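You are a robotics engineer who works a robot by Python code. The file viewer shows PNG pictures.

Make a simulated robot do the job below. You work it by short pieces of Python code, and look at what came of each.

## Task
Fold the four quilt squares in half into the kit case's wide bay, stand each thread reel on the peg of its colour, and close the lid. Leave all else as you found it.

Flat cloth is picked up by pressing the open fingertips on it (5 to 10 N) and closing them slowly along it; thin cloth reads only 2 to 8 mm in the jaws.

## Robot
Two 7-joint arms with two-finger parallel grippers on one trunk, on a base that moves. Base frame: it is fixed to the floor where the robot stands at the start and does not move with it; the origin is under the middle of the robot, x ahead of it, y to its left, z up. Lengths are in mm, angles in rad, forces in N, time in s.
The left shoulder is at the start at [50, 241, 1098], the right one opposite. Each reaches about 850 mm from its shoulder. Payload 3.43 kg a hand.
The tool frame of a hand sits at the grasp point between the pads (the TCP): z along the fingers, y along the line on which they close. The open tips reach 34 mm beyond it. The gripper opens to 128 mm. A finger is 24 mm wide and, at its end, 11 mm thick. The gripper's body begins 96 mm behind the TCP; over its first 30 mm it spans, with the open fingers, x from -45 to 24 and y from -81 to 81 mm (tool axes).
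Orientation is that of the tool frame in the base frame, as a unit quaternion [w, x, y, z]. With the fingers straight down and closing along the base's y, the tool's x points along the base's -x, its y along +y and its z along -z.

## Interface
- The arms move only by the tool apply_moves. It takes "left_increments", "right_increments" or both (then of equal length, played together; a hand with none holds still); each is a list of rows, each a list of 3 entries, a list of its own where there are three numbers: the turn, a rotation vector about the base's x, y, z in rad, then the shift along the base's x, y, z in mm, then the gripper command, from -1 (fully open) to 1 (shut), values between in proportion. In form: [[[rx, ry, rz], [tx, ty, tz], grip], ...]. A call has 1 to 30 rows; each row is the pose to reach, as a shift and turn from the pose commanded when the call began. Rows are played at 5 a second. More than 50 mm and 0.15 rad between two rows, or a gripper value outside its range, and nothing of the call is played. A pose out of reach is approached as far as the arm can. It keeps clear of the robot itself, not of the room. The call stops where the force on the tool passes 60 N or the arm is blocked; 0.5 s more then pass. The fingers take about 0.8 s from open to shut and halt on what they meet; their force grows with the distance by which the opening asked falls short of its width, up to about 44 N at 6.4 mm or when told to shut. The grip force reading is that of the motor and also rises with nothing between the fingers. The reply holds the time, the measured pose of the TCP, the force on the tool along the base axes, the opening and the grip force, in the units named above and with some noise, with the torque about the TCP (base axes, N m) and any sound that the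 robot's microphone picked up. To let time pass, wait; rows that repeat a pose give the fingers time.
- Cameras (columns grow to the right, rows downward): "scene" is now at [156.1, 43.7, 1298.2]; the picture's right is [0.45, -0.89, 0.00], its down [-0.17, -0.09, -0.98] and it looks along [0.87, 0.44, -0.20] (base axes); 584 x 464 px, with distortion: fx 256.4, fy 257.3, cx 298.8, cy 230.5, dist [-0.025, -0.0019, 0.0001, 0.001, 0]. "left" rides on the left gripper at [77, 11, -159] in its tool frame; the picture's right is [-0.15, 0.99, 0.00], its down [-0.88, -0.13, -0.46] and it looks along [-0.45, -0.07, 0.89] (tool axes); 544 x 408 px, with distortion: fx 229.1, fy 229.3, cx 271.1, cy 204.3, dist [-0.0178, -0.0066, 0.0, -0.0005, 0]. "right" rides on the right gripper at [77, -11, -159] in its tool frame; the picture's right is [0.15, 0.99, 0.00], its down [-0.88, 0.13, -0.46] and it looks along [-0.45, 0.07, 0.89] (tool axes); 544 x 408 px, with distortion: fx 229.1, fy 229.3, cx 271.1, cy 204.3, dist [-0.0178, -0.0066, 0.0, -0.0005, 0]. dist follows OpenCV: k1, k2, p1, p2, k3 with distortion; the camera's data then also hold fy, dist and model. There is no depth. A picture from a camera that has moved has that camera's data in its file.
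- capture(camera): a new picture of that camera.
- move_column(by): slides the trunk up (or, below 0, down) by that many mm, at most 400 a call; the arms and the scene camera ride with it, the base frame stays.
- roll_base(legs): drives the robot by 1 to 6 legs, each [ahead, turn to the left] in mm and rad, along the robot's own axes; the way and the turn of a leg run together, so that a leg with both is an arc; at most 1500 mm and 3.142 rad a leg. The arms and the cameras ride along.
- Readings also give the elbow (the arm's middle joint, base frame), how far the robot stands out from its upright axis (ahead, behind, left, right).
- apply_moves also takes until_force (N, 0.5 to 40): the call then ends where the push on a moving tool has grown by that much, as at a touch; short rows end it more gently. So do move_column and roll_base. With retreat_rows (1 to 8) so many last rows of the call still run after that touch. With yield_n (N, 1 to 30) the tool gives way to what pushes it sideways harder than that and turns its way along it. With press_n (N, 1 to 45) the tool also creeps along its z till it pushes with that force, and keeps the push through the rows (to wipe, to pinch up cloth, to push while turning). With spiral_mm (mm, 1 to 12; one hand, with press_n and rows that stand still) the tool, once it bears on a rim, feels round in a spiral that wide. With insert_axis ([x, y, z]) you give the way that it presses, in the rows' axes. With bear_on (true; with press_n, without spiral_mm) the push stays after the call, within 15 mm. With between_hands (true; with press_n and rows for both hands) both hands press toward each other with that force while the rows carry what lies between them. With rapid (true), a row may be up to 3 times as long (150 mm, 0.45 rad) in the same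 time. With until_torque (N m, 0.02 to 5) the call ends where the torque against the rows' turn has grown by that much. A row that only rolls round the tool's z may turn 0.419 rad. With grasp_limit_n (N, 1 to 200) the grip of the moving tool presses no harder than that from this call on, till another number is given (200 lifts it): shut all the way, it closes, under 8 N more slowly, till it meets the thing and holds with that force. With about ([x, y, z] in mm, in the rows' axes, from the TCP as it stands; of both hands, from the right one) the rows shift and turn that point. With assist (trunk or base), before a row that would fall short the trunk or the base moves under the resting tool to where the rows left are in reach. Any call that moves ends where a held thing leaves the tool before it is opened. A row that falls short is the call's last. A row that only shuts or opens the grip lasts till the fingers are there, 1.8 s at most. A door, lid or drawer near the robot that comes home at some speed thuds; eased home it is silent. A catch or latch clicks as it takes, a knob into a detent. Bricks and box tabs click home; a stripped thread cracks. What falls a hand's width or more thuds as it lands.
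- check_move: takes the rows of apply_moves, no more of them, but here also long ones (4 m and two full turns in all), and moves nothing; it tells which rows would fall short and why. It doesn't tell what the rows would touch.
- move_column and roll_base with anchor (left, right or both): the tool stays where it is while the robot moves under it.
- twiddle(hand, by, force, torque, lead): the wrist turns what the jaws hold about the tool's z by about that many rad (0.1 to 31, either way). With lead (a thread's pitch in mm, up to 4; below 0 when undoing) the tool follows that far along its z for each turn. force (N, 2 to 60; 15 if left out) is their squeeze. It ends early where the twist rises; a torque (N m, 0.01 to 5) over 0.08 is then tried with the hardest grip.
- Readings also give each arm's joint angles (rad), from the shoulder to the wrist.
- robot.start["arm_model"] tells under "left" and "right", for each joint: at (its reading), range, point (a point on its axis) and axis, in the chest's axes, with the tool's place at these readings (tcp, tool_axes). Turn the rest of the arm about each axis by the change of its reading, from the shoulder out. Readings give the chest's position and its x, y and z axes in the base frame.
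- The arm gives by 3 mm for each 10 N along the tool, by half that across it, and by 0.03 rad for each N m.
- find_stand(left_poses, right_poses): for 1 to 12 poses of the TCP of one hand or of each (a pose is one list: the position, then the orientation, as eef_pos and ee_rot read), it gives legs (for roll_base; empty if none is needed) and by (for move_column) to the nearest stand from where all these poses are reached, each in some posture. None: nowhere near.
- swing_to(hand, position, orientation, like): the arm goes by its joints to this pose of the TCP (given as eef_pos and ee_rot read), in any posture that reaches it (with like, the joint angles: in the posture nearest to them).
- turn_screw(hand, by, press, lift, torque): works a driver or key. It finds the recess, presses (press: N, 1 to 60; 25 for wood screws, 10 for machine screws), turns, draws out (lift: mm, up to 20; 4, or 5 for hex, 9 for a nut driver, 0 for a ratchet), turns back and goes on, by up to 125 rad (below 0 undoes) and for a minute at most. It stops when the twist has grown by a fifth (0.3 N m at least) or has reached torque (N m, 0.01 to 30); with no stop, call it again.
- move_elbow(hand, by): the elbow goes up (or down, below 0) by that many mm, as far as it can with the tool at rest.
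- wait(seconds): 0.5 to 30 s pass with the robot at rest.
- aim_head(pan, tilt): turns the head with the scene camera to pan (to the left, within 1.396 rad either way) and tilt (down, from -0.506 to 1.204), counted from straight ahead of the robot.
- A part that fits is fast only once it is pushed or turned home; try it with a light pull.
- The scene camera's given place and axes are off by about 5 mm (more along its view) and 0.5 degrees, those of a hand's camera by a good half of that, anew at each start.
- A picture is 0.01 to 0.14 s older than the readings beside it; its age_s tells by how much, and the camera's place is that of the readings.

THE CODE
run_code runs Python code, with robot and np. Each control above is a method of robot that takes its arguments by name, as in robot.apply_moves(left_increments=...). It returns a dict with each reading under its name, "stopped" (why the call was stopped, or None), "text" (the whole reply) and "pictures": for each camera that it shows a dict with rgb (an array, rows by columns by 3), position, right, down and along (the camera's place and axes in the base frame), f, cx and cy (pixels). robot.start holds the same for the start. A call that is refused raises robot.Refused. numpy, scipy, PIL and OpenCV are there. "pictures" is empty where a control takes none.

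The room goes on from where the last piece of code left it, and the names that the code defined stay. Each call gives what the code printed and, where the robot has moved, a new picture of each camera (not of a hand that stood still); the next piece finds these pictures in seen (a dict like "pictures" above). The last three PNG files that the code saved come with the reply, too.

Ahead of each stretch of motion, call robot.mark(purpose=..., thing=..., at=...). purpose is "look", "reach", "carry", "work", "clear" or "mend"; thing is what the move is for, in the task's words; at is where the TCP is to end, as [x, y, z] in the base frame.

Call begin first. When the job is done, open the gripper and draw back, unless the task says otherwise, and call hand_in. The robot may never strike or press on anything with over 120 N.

Request:
begin()

```text
The code runs in /workdir/runs/start0.
time_s: 0.0
left_eef_pos: [269.9, 257.6, 1266.8]
left_ee_rot: [0.002, 0.0, 1.0, 0.002]
left_contact_force: [0.0, 0.0, 0.0]
left_wrist_torque: [0.0, 0.0, 0.0]
left_width: 127.9
left_gripper_force: 0.1
left_joint angles: [0.04, 2.52, 0.747, 1.569, -0.463, 2.011, -2.489]
left_elbow: [54.0, 410.0, 1359.0]
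right_eef_pos: [439.6, -28.6, 1188.4]
right_ee_rot: [0.0, 0.0, 1.0, 0.0]
right_contact_force: [0.0, 0.0, 0.0]
right_wrist_torque: [0.0, 0.0, 0.0]
right_width: 127.9
right_gripper_force: 0.0
right_joint angles: [2.499, 0.056, -2.023, 1.028, 2.532, -1.796, 0.864]
right_elbow: [243.0, -240.0, 1342.0]
trunk travel left (down, up): [-270.0, 131.0]
robot x, y, heading: [-1.0, 2.6, 0.005]
stands out: [490.0, 280.0, 490.0, 310.0]
chest position: [-0.0, -0.0, 1098.3]
chest axes: [[1.0, 0.0, 0.0], [0.0, 1.0, 0.0], [0.0, 0.0, 1.0]]
head pan, tilt: [0.469, 0.197]
at 0 s; pictures: scene, right, left
```

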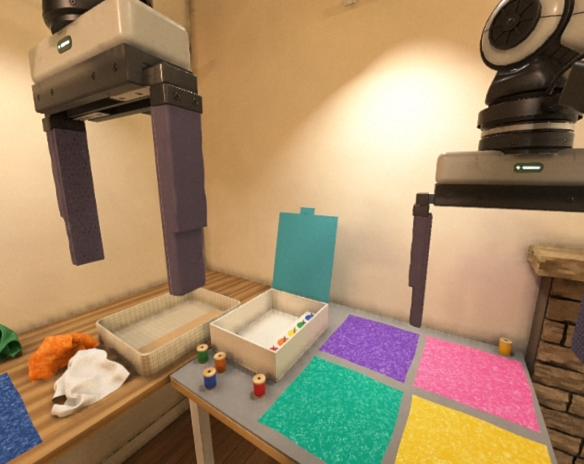

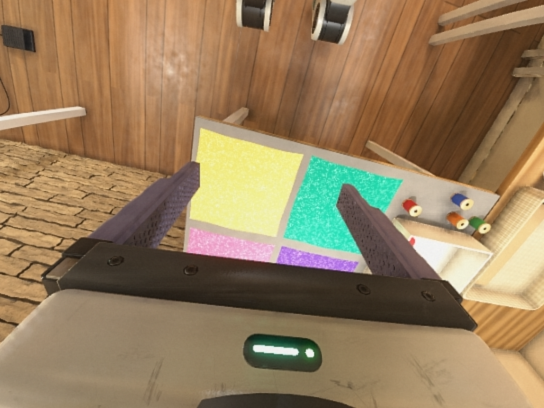

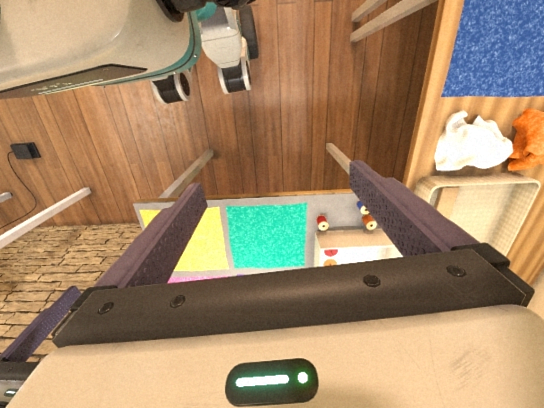

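```python
import numpy as np, cv2, json
from PIL import Image
s=robot.start
for k,v in s.items():
    if k not in('pictures',): print(k, v)
for c,p in s['pictures'].items():
    print(c,{k:v for k,v in p.items() if k!='rgb'})
def save(p,name,box=None,z=2):
    im=p['rgb'] if isinstance(p,dict) else p
    if box: im=im[box[1]:box[3],box[0]:box[2]]
    Image.fromarray(np.ascontiguousarray(im)).resize((int(im.shape[1]*z),int(im.shape[0]*z)),Image.BICUBIC).save(name)
save(s['pictures']['scene'],'a.png',(150,180,584,464),3)
save(s['pictures']['right'],'b.png',(170,100,544,320),3)
```

```text
stopped None
text time_s: 0.0
left_eef_pos: [269.9, 257.6, 1266.8]
left_ee_rot: [0.002, 0.0, 1.0, 0.002]
left_contact_force: [0.0, 0.0, 0.0]
left_wrist_torque: [0.0, 0.0, 0.0]
left_width: 127.9
left_gripper_force: 0.1
left_joint angles: [0.04, 2.52, 0.747, 1.569, -0.463, 2.011, -2.489]
left_elbow: [54.0, 410.0, 1359.0]
right_eef_pos: [439.6, -28.6, 1188.4]
right_ee_rot: [0.0, 0.0, 1.0, 0.0]
right_contact_force: [0.0, 0.0, 0.0]
right_wrist_torque: [0.0, 0.0, 0.0]
right_width: 127.9
right_gripper_force: 0.0
right_joint angles: [2.499, 0.056, -2.023, 1.028, 2.532, -1.796, 0.864]
right_elbow: [243.0, -240.0, 1342.0]
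trunk travel left (down, up): [-270.0, 131.0]
robot x, y, heading: [-1.0, 2.6, 0.005]
stands out: [490.0, 280.0, 490.0, 310.0]
chest position: [-0.0, -0.0, 1098.3]
chest axes: [[1.0, 0.0, 0.0], [0.0, 1.0, 0.0], [0.0, 0.0, 1.0]]
head pan, tilt: [0.469, 0.197]
time_s 0.0
left_eef_pos [269.9, 257.6, 1266.8]
left_ee_rot [0.002, 0.0, 1.0, 0.002]
left_contact_force [0.0, 0.0, 0.0]
left_wrist_torque [0.0, 0.0, 0.0]
left_width 127.9
left_gripper_force 0.1
left_joint angles [0.04, 2.52, 0.747, 1.569, -0.463, 2.011, -2.489]
left_elbow [54.0, 410.0, 1359.0]
right_eef_pos [439.6, -28.6, 1188.4]
right_ee_rot [0.0, 0.0, 1.0, 0.0]
right_contact_force [0.0, 0.0, 0.0]
right_wrist_torque [0.0, 0.0, 0.0]
right_width 127.9
right_gripper_force 0.0
right_joint angles [2.499, 0.056, -2.023, 1.028, 2.532, -1.796, 0.864]
right_elbow [243.0, -240.0, 1342.0]
trunk travel left (down, up) [-270.0, 131.0]
robot x, y, heading [-1.0, 2.6, 0.005]
stands out [490.0, 280.0, 490.0, 310.0]
chest position [-0.0, -0.0, 1098.3]
chest axes [[1.0, 0.0, 0.0], [0.0, 1.0, 0.0], [0.0, 0.0, 1.0]]
head pan, tilt [0.469, 0.197]
arm_model {'left': {'at': [0.03979, 2.5206, 0.7463, 1.56835, -0.46251, 2.00975, -2.48832], 'range': [[-1.15192, 2.96706], [-0.40143, 2.56563], [-2.56563, 2.56563], [0.03491, 2.51327], [-2.86234, 2.86234], [-2.00713, 2.00713], [-3.00197, 3.00197]], 'point': [[50.0, 176.7, 0.0], [50.0, 241.1, 0.0], [47.0, 295.3, 75.6], [54.3, 410.5, 260.4], [122.5, 369.3, 317.5], [269.0, 256.9, 404.4], [269.2, 257.1, 349.4]], 'axis': [[0.0, -1.0, 0.0], [0.9992, 0.0, 0.0398], [0.0324, -0.5818, -0.8127], [0.6955, 0.5971, -0.3998], [-0.7178, 0.5508, -0.426], [0.6071, 0.7946, 0.0044], [-0.0035, -0.0028, 1.0]], 'slides': [False, False, False, False, False, False, False], 'tcp': [269.8, 257.6, 168.4], 'tool_axes': [[-1.0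, -0.0008, -0.0035], [-0.0008, 1.0, 0.0028], [0.0035, 0.0028, -1.0]]}, 'right': {'at': [2.49931, 0.0555, -2.02371, 1.02852, 2.53212, -1.79525, 0.86307], 'range': [[-1.15192, 2.96706], [-0.40143, 2.56563], [-2.56563, 2.56563], [0.03491, 2.51327], [-2.86234, 2.86234], [-2.00713, 2.00713], [-3.00197, 3.00197]], 'point': [[50.0, -176.8, 0.0], [50.0, -241.2, 0.0], [105.6, -246.3, 74.4], [243.0, -240.4, 243.4], [310.2, -179.6, 280.7], [439.7, -28.5, 326.1], [439.7, -28.5, 271.1]], 'axis': [[0.0, -1.0, 0.0], [0.8007, 0.0, -0.599], [0.5981, -0.0555, 0.7995], [-0.7054, 0.4369, 0.5581], [0.6344, 0.7403, 0.2223], [0.7593, -0.6507, 0.0], [-0.0002, -0.0003, -1.0]], 'slides': [False, False, False, False, False, False, False], 'tcp': [439.6, -28.6, 90.1], 'tool_axes': [[-1.0, 0.0008, 0.0002], [0.0008, 1.0, -0.0003], [-0.0002, -0.0003, -1.0]]}}
scene {'position': array([ 156.1,   43.7, 1298.2]), 'right': array([ 0.4525, -0.8917,  0.    ]), 'down': array([-0.1749, -0.0888, -0.9806]), 'along': array([ 0.8744,  0.4437, -0.1961]), 'f': 256.4, 'cx': 298.8, 'cy': 230.5, 'fy': 257.3, 'dist': array([-0.025 , -0.0019,  0.0001,  0.001 ,  0.    ]), 'model': 'radial', 'age_s': 0.025}
right {'position': array([ 363.3,  -40.1, 1347.7]), 'right': array([-1.464e-01,  9.892e-01, -6.000e-04]), 'down': array([0.8807, 0.1306, 0.4552]), 'along': array([ 0.4504,  0.0661, -0.8903]), 'f': 229.1, 'cx': 271.1, 'cy': 204.3, 'fy': 229.3, 'dist': array([-0.0178, -0.0066,  0.    , -0.0005,  0.    ]), 'model': 'radial', 'age_s': 0.033}
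left {'position': array([ 191.6,  268.6, 1426. ]), 'right': array([0.145 , 0.9894, 0.0028]), 'down': array([ 0.8793, -0.1301,  0.4581]), 'along': array([ 0.4537, -0.0639, -0.8889]), 'f': 229.1, 'cx': 271.1, 'cy': 204.3, 'fy': 229.3, 'dist': array([-0.0178, -0.0066,  0.    , -0.0005,  0.    ]), 'model': 'radial', 'age_s': 0.043}
at 0 s; pictures: a.png, b.png
```

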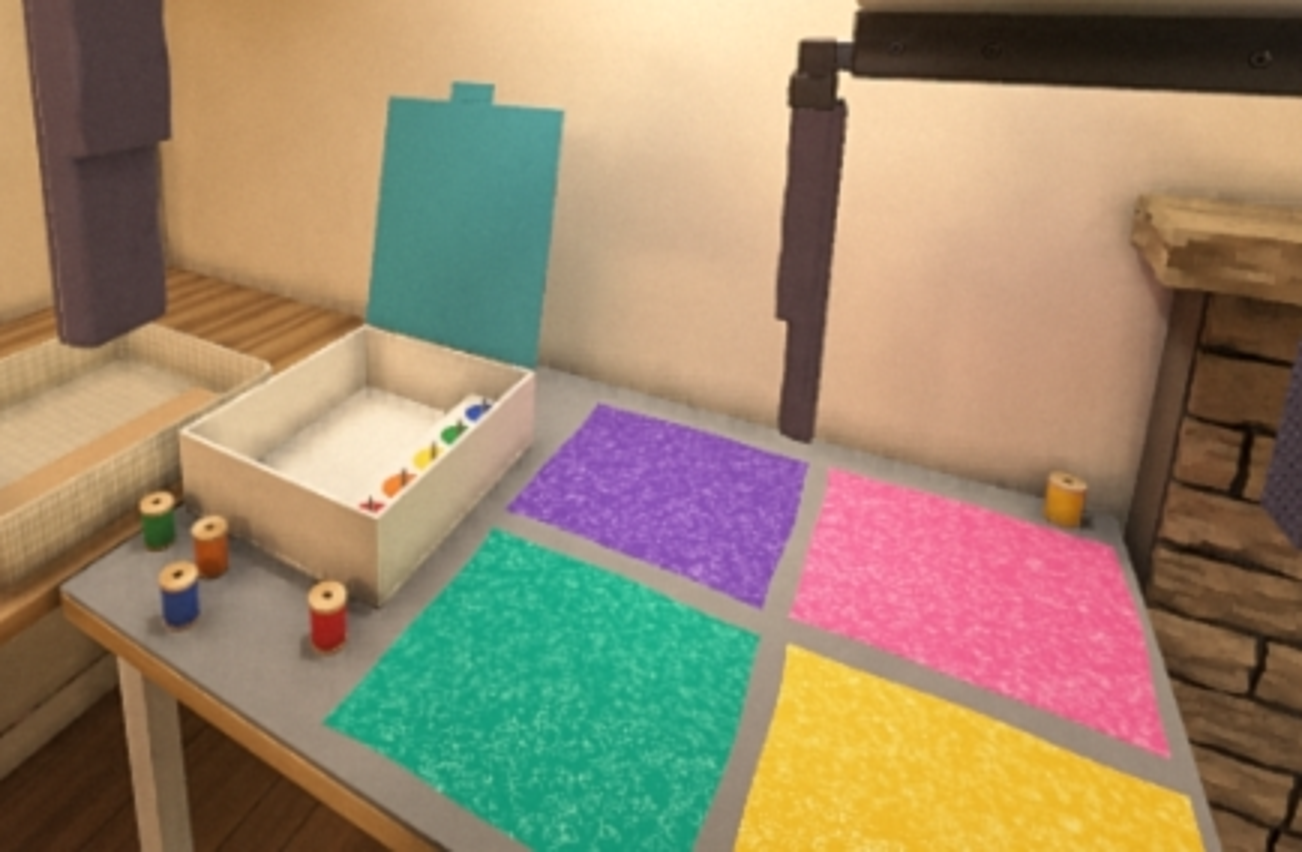

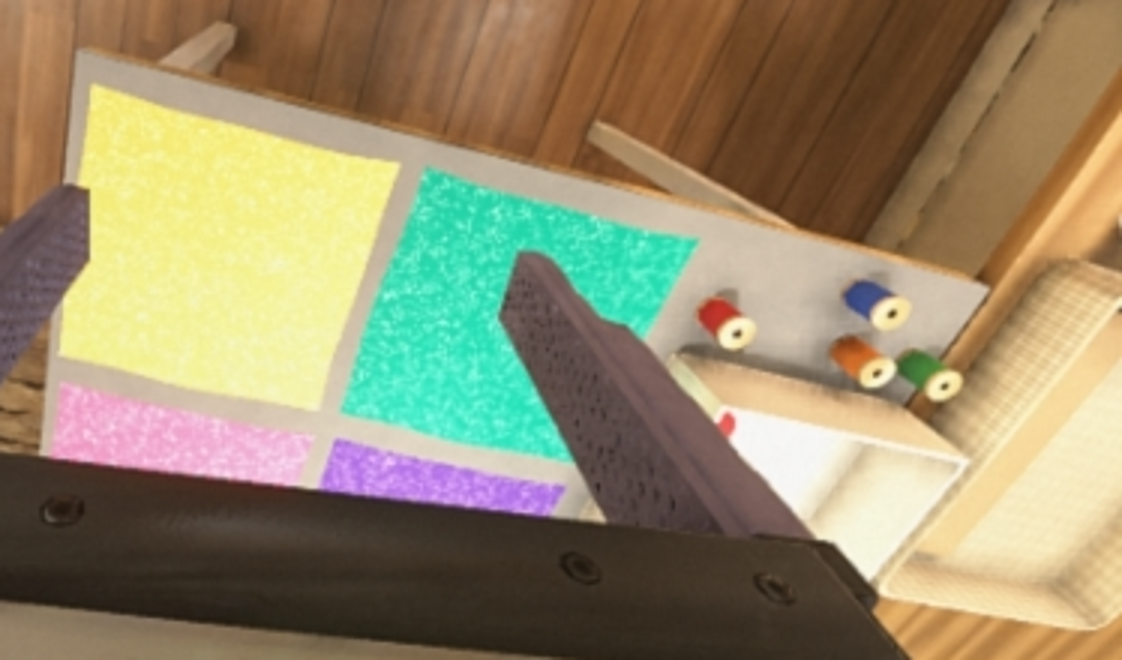

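```python
P0=s['pictures']
def Kd(p): return np.array([[p['f'],0,p['cx']],[0,p['fy'],p['cy']],[0,0,1.]]),np.array(p['dist'],float)
def Rm(p): return np.stack([p['right'],p['down'],p['along']],1)
def ray(p,uv):
    K,d=Kd(p); q=cv2.undistortPoints(np.array([[uv]],float),K,d)[0,0]
    v=Rm(p)@np.array([q[0],q[1],1]); return np.array(p['position'],float),v/np.linalg.norm(v)
def onz(p,uv,z):
    o,v=ray(p,uv); return o+v*(z-o[2])/v[2]
def proj(p,X):
    X=np.atleast_2d(np.array(X,float)); K,d=Kd(p)
    c=(X-p['position'])@np.linalg.inv(Rm(p)).T
    return cv2.projectPoints(c,np.zeros(3),np.zeros(3),K,d)[0][:,0,:]
def tri(obs):
    A=np.zeros((3,3));b=np.zeros(3)
    for p,uv in obs:
        o,v=ray(p,uv);M=np.eye(3)-np.outer(v,v);A+=M;b+=M@o
    X=np.linalg.solve(A,b)
    return X.round(1),[np.round(proj(p,X)[0]-uv,1).tolist() for p,uv in obs]
sc=lambda u,v:(150+(u+.5)/3-.5,180+(v+.5)/3-.5)
rr=lambda u,v:(170+(u+.5)/3-.5,100+(v+.5)/3-.5)
S,Rr,L=P0['scene'],P0['right'],P0['left']
print('teal near-left',tri([(S,sc(325,722)),(Rr,rr(699,238)),(L,(307,203))]))
print('teal far-right',tri([(S,sc(760,635)),(Rr,rr(342,412)),(L,(234,268))]))
print('yellow far-left',tri([(S,sc(789,645)),(Rr,rr(318,409))]))
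print('yellow far-right',tri([(S,sc(1189,796)),(Rr,rr(59,355))]))
print('table corner',tri([(S,sc(62,588)),(Rr,rr(989,287))]))
print('red',tri([(S,sc(328,594)),(Rr,rr(736,333)),(L,(323,226))]))
print('blue',tri([(S,sc(178,573)),(Rr,rr(891,313))]))
print('orange',tri([(S,sc(210,527)),(Rr,rr(877,372)),(L,(371,224))]))
print('green',tri([(S,sc(157,502)),(Rr,rr(943,385))]))
print('case near-left top',tri([(S,sc(182,430)),(Rr,rr(967,461))]))
save(L,'c.png',(120,160,460,300),4)
```

```text
teal near-left (array([526.3, 333.2, 785.4]), [[-0.4, -0.8], [-0.3, 1.1], [-0.6, -1.1]])
teal far-right (array([746.5,  54.3, 793.4]), [[1.0, -0.9], [0.3, 0.5], [0.2, -1.2]])
yellow far-left (array([752.6,  32.5, 783.3]), [[0.7, 0.6], [0.5, 0.3]])
yellow far-right (array([ 724. , -218.1,  789.1]), [[2.1, 1.0], [1.1, 0.5]])
table corner (array([527.3, 623.8, 782.4]), [[-0.4, -0.9], [-1.0, -0.5]])
red (array([591.4, 373.1, 827.9]), [[0.2, -0.7], [-0.1, 0.6], [-0.2, -1.0]])
blue (array([550.5, 498.4, 828.3]), [[-0.1, -0.3], [-0.3, -0.2]])
orange (array([611.1, 521.9, 824.2]), [[-0.5, -0.5], [-0.6, 0.2], [-0.3, -0.3]])
green (array([613.4, 591.1, 825.2]), [[-0.2, -0.4], [-0.5, -0.2]])
case near-left top (array([661.9, 602.7, 873. ]), [[-0.2, -0.4], [-0.6, -0.3]])
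at 0 s; pictures: c.png
```

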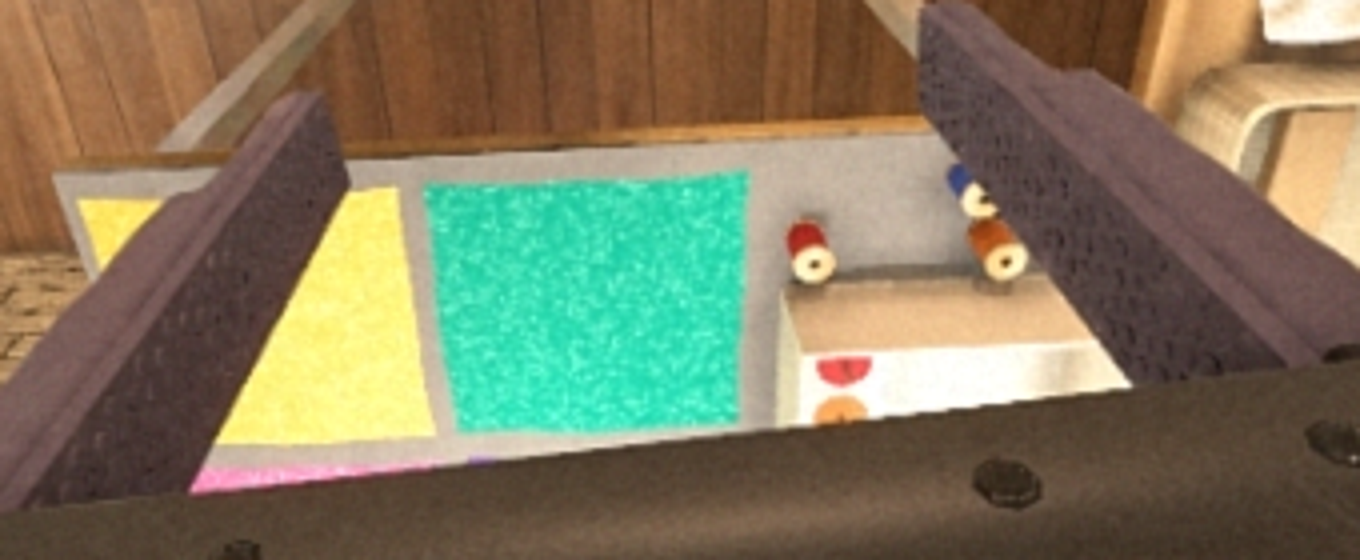

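```python
def topdown(p,z,x0=400,x1=1150,y0=-350,y1=750,k=1.0,grid=100,name=None):
    xs=np.arange(x1,x0,-1/k); ys=np.arange(y1,y0,-1/k)
    X,Y=np.meshgrid(xs,ys,indexing='ij')
    pts=np.stack([X.ravel(),Y.ravel(),np.full(X.size,z)],1)
    c=(pts-p['position'])@np.linalg.inv(Rm(p)).T
    K,d=Kd(p); x=c[:,0]/c[:,2]; y=c[:,1]/c[:,2]; r2=x*x+y*y
    f=1+d[0]*r2+d[1]*r2*r2
    u=K[0,0]*(x*f+2*d[2]*x*y+d[3]*(r2+2*x*x))+K[0,2]; v=K[1,1]*(y*f+d[2]*(r2+2*y*y)+2*d[3]*x*y)+K[1,2]
    bad=(c[:,2]<=0)|(r2>3.5); u[bad]=-9
    im=cv2.remap(p['rgb'],u.reshape(X.shape).astype('f4'),v.reshape(X.shape).astype('f4'),cv2.INTER_CUBIC)
    if grid:
        ov=im.copy()
        for gx in range(int(np.ceil(x0/grid)*grid),int(x1),grid):
            r=int(round((x1-gx)*k)); cv2.line(ov,(0,r),(im.shape[1],r),(0,0,0),1); cv2.putText(im,str(gx),(2,r-2),0,.45,(0,0,255),1); cv2.putText(ov,str(gx),(2,r-2),0,.45,(0,0,255),1)
        for gy in range(int(np.ceil(y0/grid)*grid),int(y1),grid):
            cc=int(round((y1-gy)*k)); cv2.line(ov,(cc,0),(cc,im.shape[0]),(0,0,0),1); cv2.putText(im,str(gy),(cc+2,12),0,.45,(0,0,255),1); cv2.putText(ov,str(gy),(cc+2,12),0,.45,(0,0,255),1)
        im=cv2.addWeighted(im,.65,ov,.35,0)
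    if name: Image.fromarray(im).save(name)
    return im
topdown(S,783,name='a.png');topdown(Rr,783,name='b.png');topdown(L,783,name='c.png')
for n,uv in dict(nl=(182,430),nr=(378,517),fr=(534,372),fl=(365,326)).items(): print(n,onz(S,sc(*uv),873).round())
print(onz(S,sc(380,605),783))
```

```text
nl [660. 600. 873.]
nr [638. 354. 873.]
fr [939. 328. 873.]
fl [958. 574. 873.]
[641.07657676 355.86066069 783.        ]
at 0 s; pictures: a.png, b.png, c.png
```

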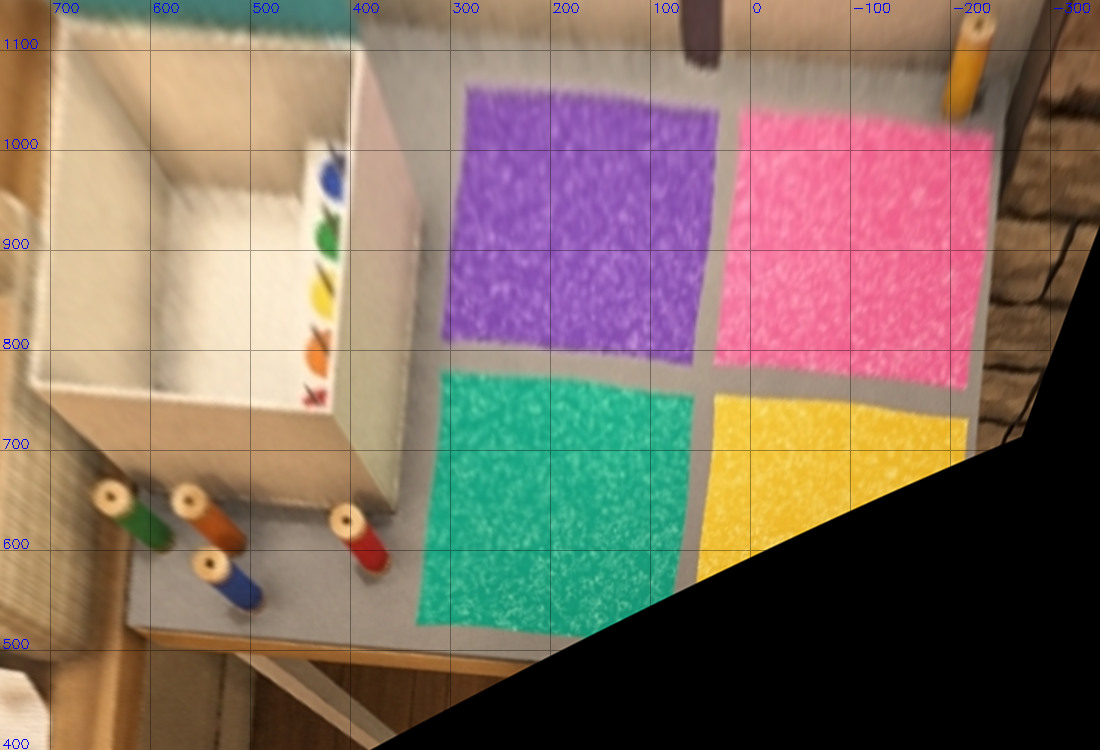

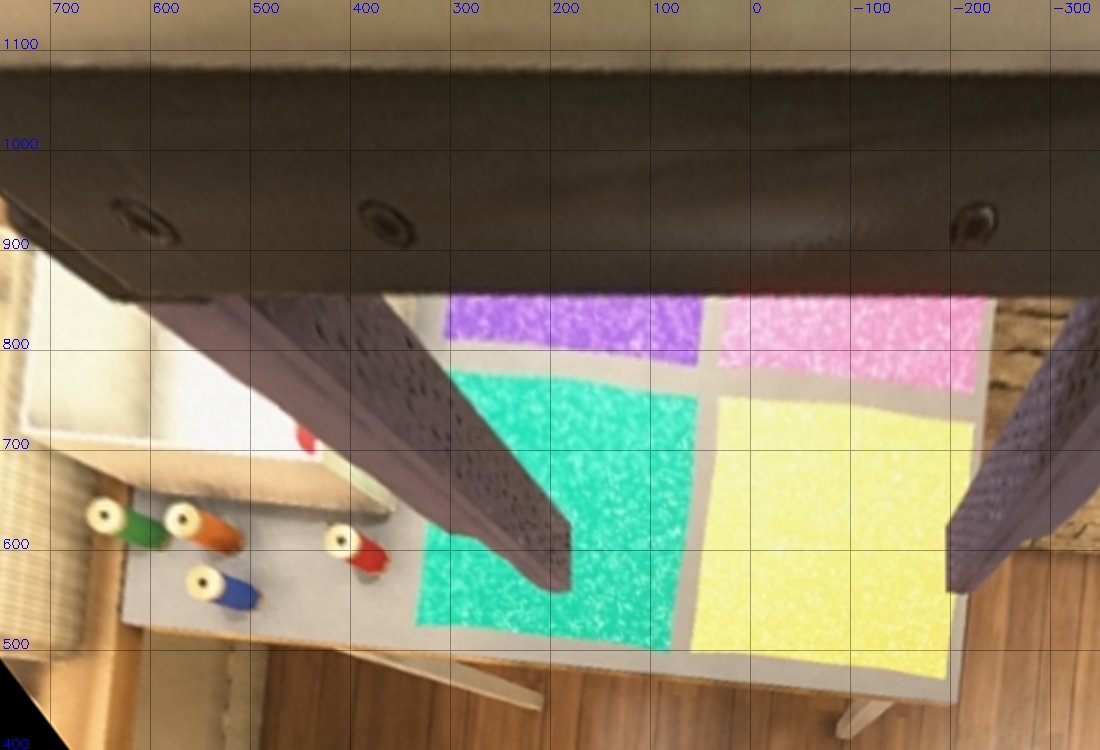

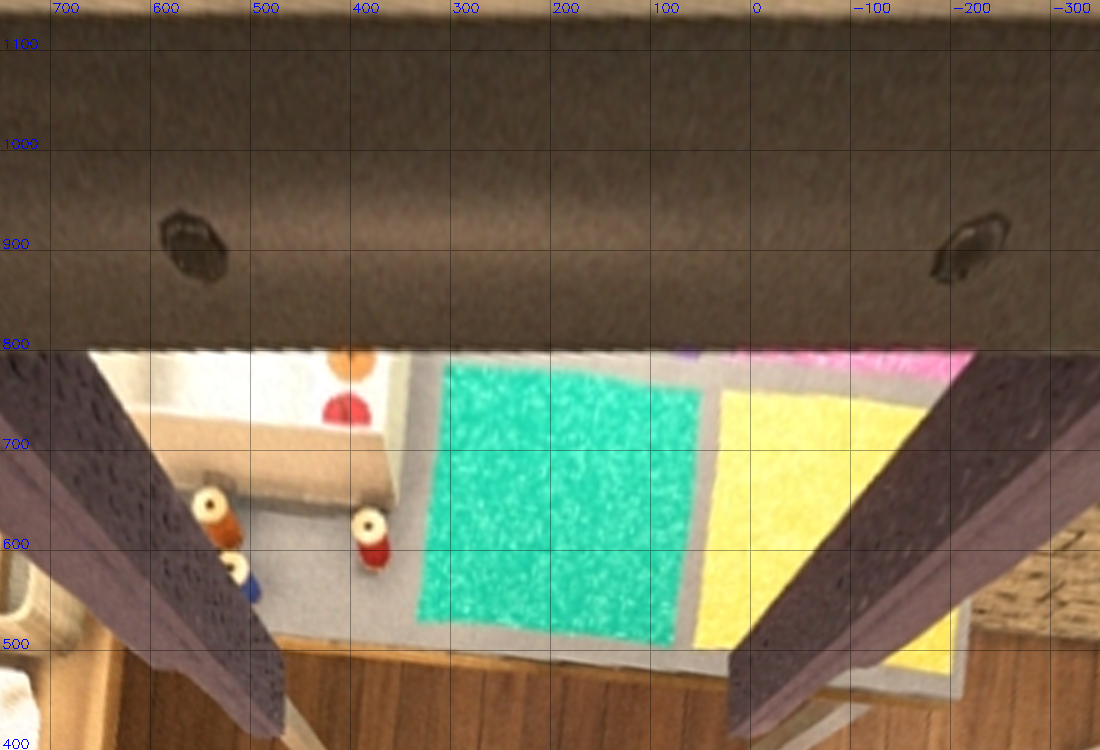

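```python
print('caster R',tri([(L,(171,88)),(Rr,(254,10))]),'caster L',tri([(L,(234,76)),(Rr,(332,20))]))
print('leg right foot',tri([(L,(211,152)),(Rr,(245,110))]),'leg left foot',tri([(L,(329,146)),(Rr,(368,143))]))
topdown(L,0,x0=-300,x1=900,y0=-900,y1=1100,k=.55,grid=200,name='a.png')
save(L,'b.png',(0,0,544,260),2.4)
save(Rr,'c.png',(0,0,544,260),2.4)
print('lid',[onz(S,sc(*uv),z).round() for uv in [(390,97),(563,111)] for z in (1150,1160,1170)])
```

```text
caster R (array([ 137.4, -132.4,  382. ]), [[0.4, 0.4], [-0.3, -0.7]]) caster L (array([131.7, 131.7, 397.2]), [[-0.3, -0.3], [0.1, 0.5]])
leg right foot (array([ 501.4, -166.1,  -33.3]), [[-0.7, -0.7], [0.5, 1.1]]) leg left foot (array([579. , 590.4, -57.9]), [[-0.5, -0.8], [0.3, 1.0]])
lid [array([1163.,  654., 1150.]), array([1095.,  612., 1160.]), array([1027.,  571., 1170.]), array([1140.,  369., 1150.]), array([1074.,  347., 1160.]), array([1007.,  325., 1170.])]
at 0 s; pictures: a.png, b.png, c.png
```

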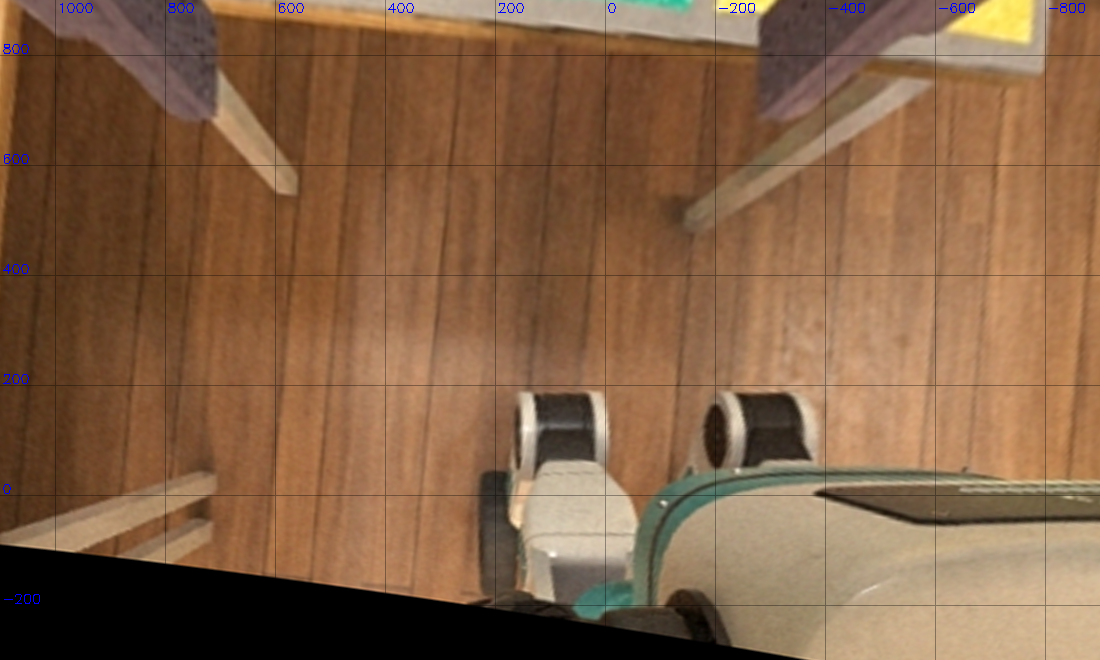

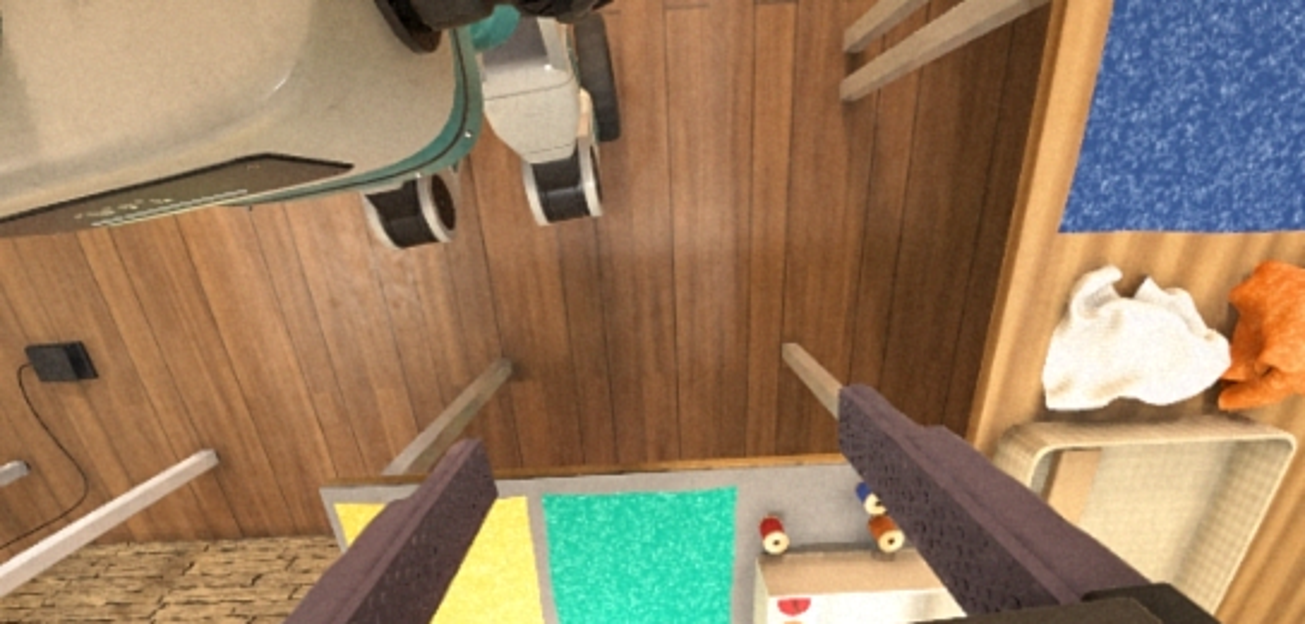

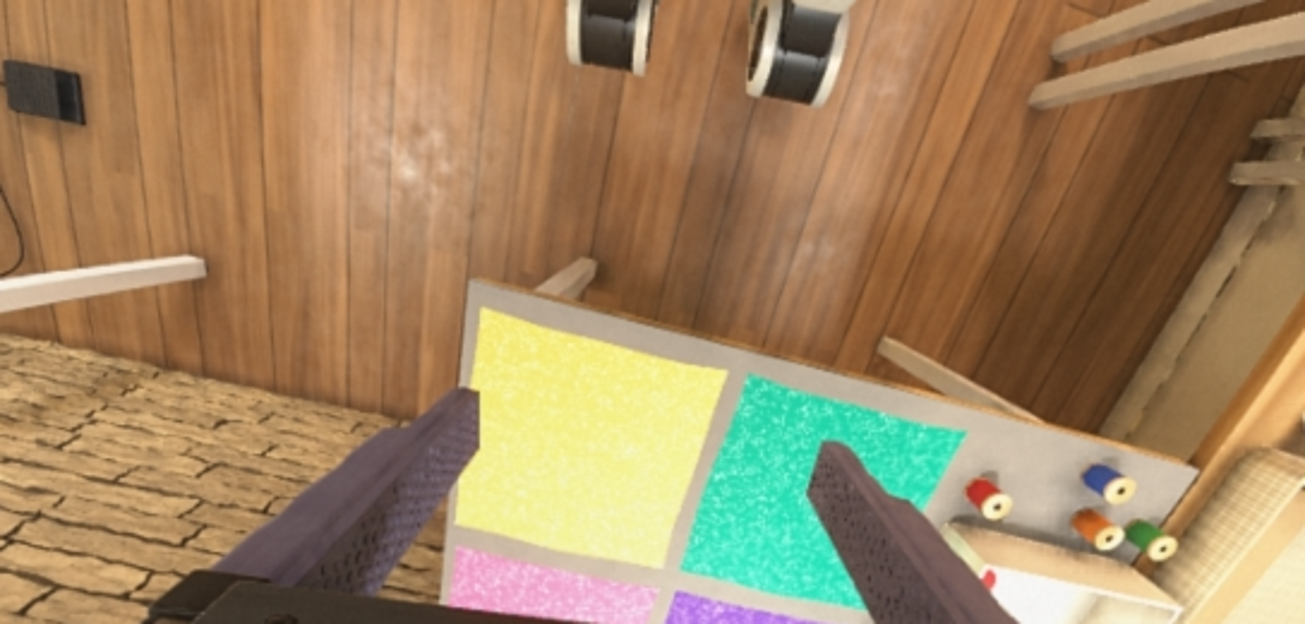

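```python
from scipy.spatial.transform import Rotation as Ro
from scipy.optimize import least_squares
AM=s['arm_model']
def rot(ax,a):
    ax=np.array(ax,float); return Ro.from_rotvec(ax/np.linalg.norm(ax)*a).as_matrix()
def Rz(a): return rot([0,0,1],a)
def fk(h,q,full=False):
    m=AM[h]; R=np.eye(3); t=np.zeros(3); pts=[]
    for i in range(7):
        p=np.array(m['point'][i]); pts.append(R@p+t)
        Ri=rot(m['axis'][i],q[i]-m['at'][i]); t=R@(p-Ri@p)+t; R=R@Ri
    T=R@np.array(m['tcp'])+t; A=R@np.array(m['tool_axes']).T
    return (T,A,np.array(pts)) if full else (T,A)
def down(yaw):
    # tool pointing down, tool x (camera side) toward world angle yaw
    x=np.array([np.cos(yaw),np.sin(yaw),0]); z=np.array([0,0,-1.]); return np.stack([x,np.cross(z,x),z],1)
def ik(h,pos,R,base,q0,sw=None,wq=0.5):
    bx,by,bh,bz=base; B=Rz(bh); p=B.T@(np.array(pos)-[bx,by,bz]); Rl=B.T@R
    rg=np.array(AM[h]['range']); q0=np.clip(q0,rg[:,0]+1e-3,rg[:,1]-1e-3)
    def f(q):
        T,A,pts=fk(h,q,True)
        r=[*(T-p),*(300*Ro.from_matrix(A@Rl.T).as_rotvec()),*(wq*(q-q0))]
        if sw is not None: r.append(30*(swivel(h,pts)-sw))
        return r
    o=least_squares(f,q0,bounds=(rg[:,0],rg[:,1]),max_nfev=60)
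    T,A,pts=fk(h,o.x,True)
    return o.x,np.linalg.norm(o.fun[:6]),(B@pts.T).T+[bx,by,bz],swivel(h,pts)
def swivel(h,pts):
    a=pts[5]-pts[1]; a/=np.linalg.norm(a); up=np.array([0,0,1.])-a*a[2]; up/=np.linalg.norm(up)
    out=np.cross(up,a)*(1 if h=='left' else -1); e=pts[3]-pts[1]
    return np.arctan2(e@out,e@up)
D=np.radians
TH=D(-5.2); U=np.array([np.cos(TH),np.sin(TH),0]); V=np.array([-np.sin(TH),np.cos(TH),0]); Z=np.array([0,0,1.])
np.set_printoptions(precision=2,suppress=True,linewidth=170)
for h in('left','right'): print(h,'start swivel',np.degrees(swivel(h,fk(h,AM[h]['at'],True)[2])))
print('bench edge',[onz(L,(u/2.4,v/2.4),z).round() for u,v in[(1055,0),(975,440)] for z in(730,760)])
qf=np.array([2.2,.4,-1.6,1.2,2.2,-1.4,0.]); qn=np.array([2.2,.4,-1.6,1.2,-.8,1.4,0.])
cases={'teal':((290,320,D(-15),1098),np.array([640,195,817.]),V,TH+D(90)),
'yellow':((290,320,D(-45),1098),np.array([615,-85,817.]),V,TH+D(90)),
'placeL':((290,320,D(40),1098),np.array([808,550,920.]),-U,TH+D(180)),
'placeR':((290,320,D(40),1098),np.array([798,445,830.]),-U,TH+D(180))}
for n,(b,c,d,yaw) in cases.items():
    for h,sg in(('left',1),('right',-1)):
        for sw in (30,60,90):
            q,e,pts,w=ik(h,c+sg*95*d,down(yaw),b,qf,D(sw))
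            print(n,h,sw,q,'err %.1f'%e,'sw %.0f'%np.degrees(w),'elbow',pts[3].round())
```

```text
left start swivel 56.94127796705816
right start swivel 43.81009245003804
bench edge [array([ 58., 701., 730.]), array([ 64., 683., 760.]), array([535., 670., 730.]), array([520., 653., 760.])]
teal left 30 [ 2.28  0.04 -2.47  2.03  2.15 -0.64 -0.06] err 0.0 sw 30 elbow [ 638.  477. 1288.]
teal left 60 [ 1.95  0.33 -2.11  2.03  1.73 -1.06  0.16] err 0.0 sw 60 elbow [ 695.  549. 1198.]
teal left 90 [ 1.49  0.47 -1.64  2.03  1.46 -1.51  0.17] err 0.0 sw 90 elbow [ 707.  584. 1074.]
teal right 30 [ 2.27  0.21 -2.57  2.02  2.12 -0.67  2.57] err 0.1 sw 32 elbow [ 498.  -42. 1282.]
teal right 60 [ 1.97  0.5  -2.19  2.02  1.74 -1.06  2.76] err 0.0 sw 60 elbow [ 493. -125. 1197.]
teal right 90 [ 1.48  0.65 -1.62  2.02  1.46 -1.51  2.77] err 0.0 sw 90 elbow [ 480. -159. 1075.]
yellow left 30 [ 2.12 -0.08 -2.47  1.54  2.4  -0.83  0.13] err 0.0 sw 30 elbow [ 661.  237. 1246.]
yellow left 60 [ 1.85  0.15 -2.08  1.54  1.89 -1.14  0.37] err 0.0 sw 60 elbow [ 729.  264. 1173.]
yellow left 90 [ 1.5   0.25 -1.62  1.54  1.5  -1.5   0.42] err 0.0 sw 90 elbow [ 752.  281. 1075.]
yellow right 30 [ 1.94  0.09 -2.57  1.1   2.47 -1.03  1.42] err 0.0 sw 32 elbow [ 352. -105. 1195.]
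yellow right 60 [ 1.76  0.26 -2.12  1.1   1.98 -1.23  1.6 ] err 0.0 sw 60 elbow [ 323. -143. 1146.]
yellow right 90 [ 1.5   0.33 -1.59  1.1   1.53 -1.5   1.65] err 0.0 sw 90 elbow [ 307. -155. 1075.]
placeL left 30 [ 2.16 -0.3  -2.32  1.08  2.58 -1.2   0.15] err 0.0 sw 30 elbow [ 433.  617. 1248.]
placeL left 60 [ 1.93 -0.16 -1.92  1.08  2.08 -1.4   0.35] err 0.0 sw 60 elbow [ 437.  669. 1197.]
placeL left 90 [ 1.66 -0.12 -1.51  1.08  1.63 -1.66  0.42] err 0.0 sw 90 elbow [ 443.  688. 1128.]
placeL right 30 [ 2.05  0.22 -2.57  0.91  2.51 -1.29  1.09] err 0.1 sw 35 elbow [ 734.  302. 1223.]
placeL right 60 [ 1.91  0.36 -2.13  0.92  2.09 -1.44  1.22] err 0.0 sw 60 elbow [ 760.  278. 1186.]
placeL right 90 [ 1.67  0.42 -1.57  0.92  1.62 -1.66  1.29] err 0.0 sw 90 elbow [ 775.  271. 1128.]
placeR left 30 [ 1.92 -0.4  -2.13  1.15  2.21 -1.12  0.52] err 3.9 sw 47 elbow [ 464.  603. 1184.]
placeR left 60 [ 1.8  -0.36 -1.97  1.12  1.99 -1.24  0.58] err 0.0 sw 60 elbow [ 468.  618. 1154.]
placeR left 90 [ 1.52 -0.3  -1.62  1.12  1.54 -1.52  0.64] err 0.0 sw 90 elbow [ 467.  638. 1082.]
placeR right 30 [ 2.07  0.56 -2.57  1.41  2.2  -1.02  1.24] err 0.5 sw 44 elbow [ 770.  205. 1212.]
placeR right 60 [ 1.93  0.69 -2.26  1.41  1.94 -1.18  1.33] err 0.0 sw 60 elbow [ 785.  177. 1172.]
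placeR right 90 [ 1.5   0.81 -1.56  1.41  1.53 -1.52  1.39] err 0.0 sw 90 elbow [ 793.  153. 1082.]
at 0 s; pictures: none, as the robot has not moved
```

```python
def quat(R): x,y,z,w=Ro.from_matrix(R).as_quat(); return [w,x,y,z]
def qR(q): return Ro.from_quat([q[1],q[2],q[3],q[0]]).as_matrix()
b0=(0,0,0,1098.3); bt=(290,320,D(-20),1098.3)
def to_body(p,b): r=Rz(-b[2])@(np.array(p)-[b[0],b[1],0]); return r
qs=np.array(AM['left']['at'])
def segd(p,a,b): t=np.clip((p-a)@(b-a)/((b-a)@(b-a)),0,1); return np.linalg.norm(p-a-t*(b-a))
for zz in (1150,1050,960):
  for sw in (45,70,95,115):
    pl=to_body(np.array([640,195,zz])+95*V,bt)
    q,e,pts,w=ik('left',pl,down(TH+D(110)),b0,qf,D(sw))
    path=np.array([fk('left',qs+(q-qs)*t)[0]+[0,0,1098.3] for t in np.linspace(0,1,21)])
    print(zz,sw,q,'err %.1f'%e,'dev %.0f'%max(segd(p,path[0],path[-1]) for p in path),'mid',path[[5,10,15]].round().tolist())
for zz in (1150,1050,960,817):
    pr=to_body(np.array([640,195,zz])-95*V,bt)
    print(pr.round(),ik('right',pr,down(TH+D(110)),b0,qf,D(50))[:2])
```

```text
1150 45 [ 2.71  0.39 -2.05  1.67  2.58 -1.6  -0.29] err 0.0 dev 373 mid [[288.0, 317.0, 1463.0], [465.0, 486.0, 1487.0], [574.0, 135.0, 1324.0]]
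1150 70 [ 2.37  0.48 -1.61  1.67  2.32 -1.81 -0.04] err 0.0 dev 389 mid [[300.0, 302.0, 1469.0], [453.0, 515.0, 1492.0], [589.0, 206.0, 1316.0]]
1150 95 [ 2.1   0.44 -1.26  1.67  2.15 -2.01  0.13] err 0.6 dev 401 mid [[311.0, 294.0, 1475.0], [455.0, 531.0, 1490.0], [597.0, 239.0, 1295.0]]
1150 115 [ 2.09  0.45 -1.25  1.68  2.15 -2.01  0.13] err 2.4 dev 400 mid [[311.0, 293.0, 1474.0], [454.0, 530.0, 1490.0], [596.0, 240.0, 1295.0]]
1050 45 [ 2.61  0.42 -2.12  1.93  2.45 -1.33 -0.2 ] err 0.0 dev 316 mid [[291.0, 292.0, 1421.0], [454.0, 408.0, 1463.0], [547.0, 82.0, 1280.0]]
1050 70 [ 2.24  0.54 -1.69  1.93  2.18 -1.6   0.05] err 0.0 dev 331 mid [[311.0, 278.0, 1424.0], [459.0, 438.0, 1458.0], [576.0, 164.0, 1260.0]]
1050 95 [ 1.83  0.5  -1.23  1.93  1.97 -1.91  0.22] err 0.0 dev 351 mid [[330.0, 268.0, 1431.0], [477.0, 461.0, 1449.0], [593.0, 214.0, 1218.0]]
1050 115 [ 1.73  0.46 -1.1   1.93  1.92 -2.01  0.27] err 0.9 dev 357 mid [[336.0, 267.0, 1433.0], [484.0, 467.0, 1444.0], [595.0, 222.0, 1204.0]]
960 45 [ 2.47  0.4  -2.2   2.07  2.28 -1.1  -0.09] err 0.0 dev 299 mid [[300.0, 282.0, 1382.0], [459.0, 351.0, 1419.0], [532.0, 38.0, 1223.0]]
960 70 [ 2.1   0.55 -1.79  2.07  1.99 -1.42  0.12] err 0.0 dev 311 mid [[324.0, 270.0, 1384.0], [477.0, 386.0, 1407.0], [573.0, 131.0, 1191.0]]
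960 95 [ 1.66  0.55 -1.33  2.07  1.78 -1.78  0.24] err 0.0 dev 337 mid [[348.0, 259.0, 1389.0], [502.0, 413.0, 1393.0], [595.0, 197.0, 1141.0]]
960 115 [ 1.43  0.47 -1.08  2.07  1.67 -2.01  0.28] err 0.3 dev 353 mid [[361.0, 257.0, 1393.0], [518.0, 431.0, 1381.0], [600.0, 221.0, 1106.0]]
[ 396.  -90. 1150.] (array([ 2.57,  0.34, -2.01,  1.49,  2.48, -1.66,  2.28]), np.float64(0.002794478808989365))
[ 396.  -90. 1050.] (array([ 2.48,  0.39, -2.08,  1.75,  2.37, -1.4 ,  2.38]), np.float64(0.0033842927251408923))
[396. -90. 960.] (array([ 2.35,  0.39, -2.16,  1.89,  2.22, -1.19,  2.47]), np.float64(0.004184356303688946))
[396. -90. 817.] (array([ 2.06,  0.31, -2.29,  1.93,  1.89, -0.93,  2.65]), np.float64(0.006175710954902159))
at 0 s; pictures: none, as the robot has not moved
```

```python
from scipy.interpolate import CubicSpline, PchipInterpolator
ST=dict(s); CMD={}
def upd(r):
    for k,v in r.items():
        if k not in('pictures',): ST[k]=v
    return r
def meas(h): return np.array(ST[h+'_eef_pos'],float),qR(ST[h+'_ee_rot'])
def sync(h=None):
    for k in ([h] if h else ['left','right']):
        p,R=meas(k); CMD[k]=[p,R,CMD[k][2] if k in CMD else 128.]
sync()
def g_of(w): return float(np.clip(1-w/64.,-1,1))
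def brief(r):
    o='t %.1f stopped %s\n'%(r['time_s'],r['stopped'])
    for h in('left','right'):
        if h+'_eef_pos' in r:
            R=qR(r[h+'_ee_rot'])
            o+=' %s %s yaw %.1f z %s F %s w %.1f g %.1f q %s\n'%(h,r[h+'_eef_pos'],np.degrees(np.arctan2(R[1,0],R[0,0])),R[:,2].round(3),r[h+'_contact_force'],r[h+'_width'],r[h+'_gripper_force'],np.array(r[h+'_joint angles']))
    o+=' base %s chest %s'%(r.get('robot x, y, heading'),r.get('chest position'))
    known=('time_s','left_','right_','trunk travel','robot x','stands out','chest ','head pan')
    ex=[l for l in r['text'].split('\n') if not l.startswith(known)]
    print(o,ex)
def path(h,wps,n,ease=True,ts=None):
    # wps: list of (pos,R,width); smooth curve from the commanded pose through them, n rows
    p0,R0,w0=CMD[h]; ps=[p0]+[np.array(w[0],float) for w in wps]; Rs=[R0]+[w[1] for w in wps]; ws=[w0]+[w[2] for w in wps]
    rv=np.array([Ro.from_matrix(R@R0.T).as_rotvec() for R in Rs])
    if ts is None:
        d=[max(np.linalg.norm(ps[i+1]-ps[i]),300*np.linalg.norm(rv[i+1]-rv[i]),1) for i in range(len(wps))]
        ts=np.r_[0,np.cumsum(d)]/sum(d)
    else: ts=np.r_[0,ts]
    t=np.arange(1,n+1)/n
    if ease: t=0.5*t+0.5*(3*t*t-2*t**3)
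    Pp=PchipInterpolator(ts,np.array(ps))(t); Rv=PchipInterpolator(ts,rv)(t); W=np.interp(t,ts,ws)
    return [(Pp[i],Ro.from_rotvec(Rv[i]).as_matrix()@R0,W[i]) for i in range(n)]
def rows_of(h,poses):
    p0,R0,_=CMD[h]
    return [[Ro.from_matrix(R@R0.T).as_rotvec().tolist(),(np.array(p)-p0).tolist(),g_of(w)] for p,R,w in poses]
def play(left=None,right=None,check=False,quiet=False,**kw):
    a={}
    if left: a['left_increments']=rows_of('left',left)
    if right: a['right_increments']=rows_of('right',right)
    if check:
        r=robot.check_move(**a); print(r['text']); return r
    r=upd(robot.apply_moves(**a,**kw))
    for h,ps in(('left',left),('right',right)):
        if ps:
            CMD[h]=[np.array(ps[-1][0],float),ps[-1][1],ps[-1][2]]
            if r['stopped'] or kw.get('press_n') or np.linalg.norm(meas(h)[0]-CMD[h][0])>6: sync(h)
    if not quiet: brief(r)
    return r
OPEN=52.
Rrdy=down(TH+D(110))
pr=to_body(np.array([640,195,1000])-95*V,bt); pl=to_body(np.array([640,195,1000])+95*V,bt)
pa=path('right',[(pr,Rrdy,OPEN)],12)
play(right=pa,check=True)
robot.mark(purpose='reach',thing='teal quilt square',at=pr.tolist())
r=play(right=pa)
ql,e,_,_=ik('left',pl,Rrdy,b0,qf,D(60)); print(ql,e)
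robot.mark(purpose='reach',thing='teal quilt square',at=pl.tolist())
try:
    r=upd(robot.swing_to(hand='left',position=pl.tolist(),orientation=quat(Rrdy),like=ql.tolist())); brief(r); sync('left')
except robot.Refused as ex: print('refused',ex)
```

```text
every row is in reach
t 2.9 stopped None
 left [269.9, 257.5, 1266.7] yaw 180.0 z [ 0.  0. -1.] F [0.0, -0.4, 0.2] w 127.9 g 0.0 q [ 0.04  2.52  0.75  1.57 -0.46  2.01 -2.49]
 right [395.6, -90.0, 1000.0] yaw 104.5 z [ 0.  0. -1.] F [-0.5, 0.8, 0.5] w 52.0 g 0.0 q [ 2.44  0.38 -2.17  1.84  2.33 -1.25  2.4 ]
 base [-1.0, 2.6, 0.005] chest [-0.0, -0.0, 1098.5] ["right joints allow a turn about the tool's z of: [0.873, -5.76]"]
[ 2.33  0.51 -1.92  2.02  2.19 -1.37  0.01] 0.00123769980868094
refused it found no way there; nothing moved
at 3 s; pictures: scene, right
```

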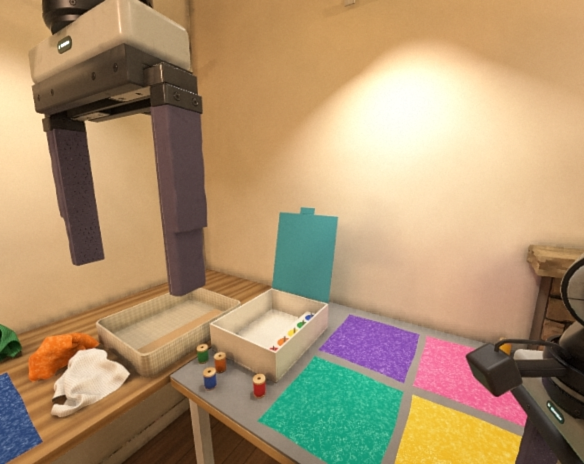

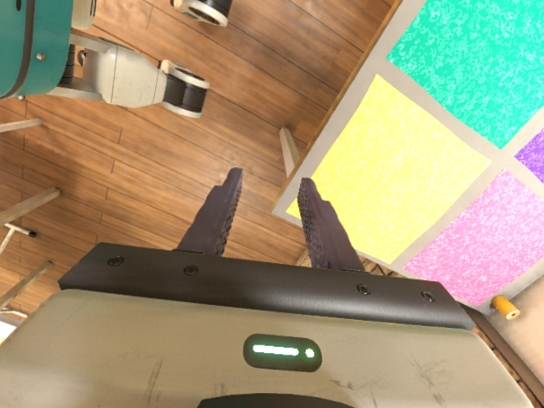

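```python
P1=dict(seen); R1=P1['right']
for uv in [(70,2),(68,50),(60,80),(45,93),(15,97),(100,100),(208,90)]:
    print(uv,[onz(R1,uv,z).round().tolist() for z in (850,800,750,700,650)])
print('yellow reel top',tri([(S,sc(1067,483)),(R1,(512,314))]))
save(R1,'a.png',(0,0,272,150),4)
qr_now=np.array(ST['right_joint angles']); Tr,Ar,ptr=fk('right',qr_now,True)
def chain(h,q):
    T,A,pts=fk(h,q,True); L_=[pts[3],pts[5],T+A[:,2]*34]
    o=[L_[0]+(L_[1]-L_[0])*t for t in np.linspace(0,1,5)]+[L_[1]+(L_[2]-L_[1])*t for t in np.linspace(0.2,1,5)]+[T+A@[77,0,-159]]
    return np.array(o),T
cr,_=chain('right',qr_now)
def evalp(qm):
    out=[];Ls=0;cl=1e9;Ts=[]
    for a,b in((qs,qm),(qm,ql)):
        cs=[chain('left',a+(b-a)*t) for t in np.linspace(0,1,11)]; T=np.array([c[1] for c in cs]); Ts.append(T)
        out.append(max(segd(p,T[0],T[-1]) for p in T)); Ls+=np.linalg.norm(np.diff(T,axis=0),axis=1).sum()
        cl=min(cl,min(np.linalg.norm(c[0][:,None]-cr[None],axis=2).min() for c in cs[:-2]))
    return out,Ls,cl,Ts
for t in (.5,.55,.6,.65,.7):
    qm=qs+(ql-qs)*t; o=evalp(qm); T,A=fk('left',qm); print(t,qm,np.round(o[0]),round(o[1]),round(o[2]),T+[0,0,1098],A[:,2],A[:,0])
```

```text
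(70, 2) [[132.0, -23.0, 850.0], [94.0, -24.0, 800.0], [56.0, -24.0, 750.0], [19.0, -25.0, 700.0], [-19.0, -26.0, 650.0]]
(68, 50) [[133.0, -71.0, 850.0], [96.0, -80.0, 800.0], [58.0, -88.0, 750.0], [21.0, -97.0, 700.0], [-17.0, -105.0, 650.0]]
(60, 80) [[125.0, -108.0, 850.0], [87.0, -123.0, 800.0], [48.0, -137.0, 750.0], [9.0, -152.0, 700.0], [-30.0, -166.0, 650.0]]
(45, 93) [[108.0, -131.0, 850.0], [66.0, -149.0, 800.0], [24.0, -167.0, 750.0], [-18.0, -185.0, 700.0], [-59.0, -203.0, 650.0]]
(15, 97) [[69.0, -150.0, 850.0], [21.0, -172.0, 800.0], [-26.0, -193.0, 750.0], [-74.0, -214.0, 700.0], [-122.0, -235.0, 650.0]]
(100, 100) [[174.0, -113.0, 850.0], [143.0, -128.0, 800.0], [113.0, -144.0, 750.0], [82.0, -159.0, 700.0], [51.0, -174.0, 650.0]]
(208, 90) [[296.0, -51.0, 850.0], [285.0, -56.0, 800.0], [274.0, -61.0, 750.0], [263.0, -66.0, 700.0], [252.0, -71.0, 650.0]]
yellow reel top (array([ 843.8, -153.9,  928.9]), [[2.3, 1.3], [3.3, -0.9]])
0.5 [ 1.18  1.52 -0.59  1.79  0.86  0.32 -1.24] [ 93. 205.] 1141 97 [ 461.53  394.82 1435.21] [ 0.58 -0.42  0.7 ] [0.08 0.88 0.47]
0.55 [ 1.3   1.42 -0.72  1.82  0.99  0.15 -1.12] [122. 187.] 1141 97 [ 508.17  369.52 1408.77] [ 0.67 -0.4   0.63] [0.33 0.92 0.23]
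0.6 [ 1.41  1.32 -0.86  1.84  1.13 -0.02 -0.99] [161. 165.] 1141 98 [ 547.28  321.06 1375.5 ] [ 0.74 -0.43  0.51] [ 0.51  0.86 -0.02]
0.65 [ 1.53  1.22 -0.99  1.86  1.26 -0.19 -0.87] [203. 139.] 1140 98 [ 571.63  255.18 1336.02] [ 0.78 -0.52  0.34] [ 0.61  0.75 -0.26]
0.7 [ 1.64  1.12 -1.12  1.88  1.39 -0.36 -0.74] [241. 110.] 1139 97 [ 576.51  181.62 1290.  ] [ 0.76 -0.63  0.14] [ 0.61  0.64 -0.47]
at 3 s; pictures: a.png
```

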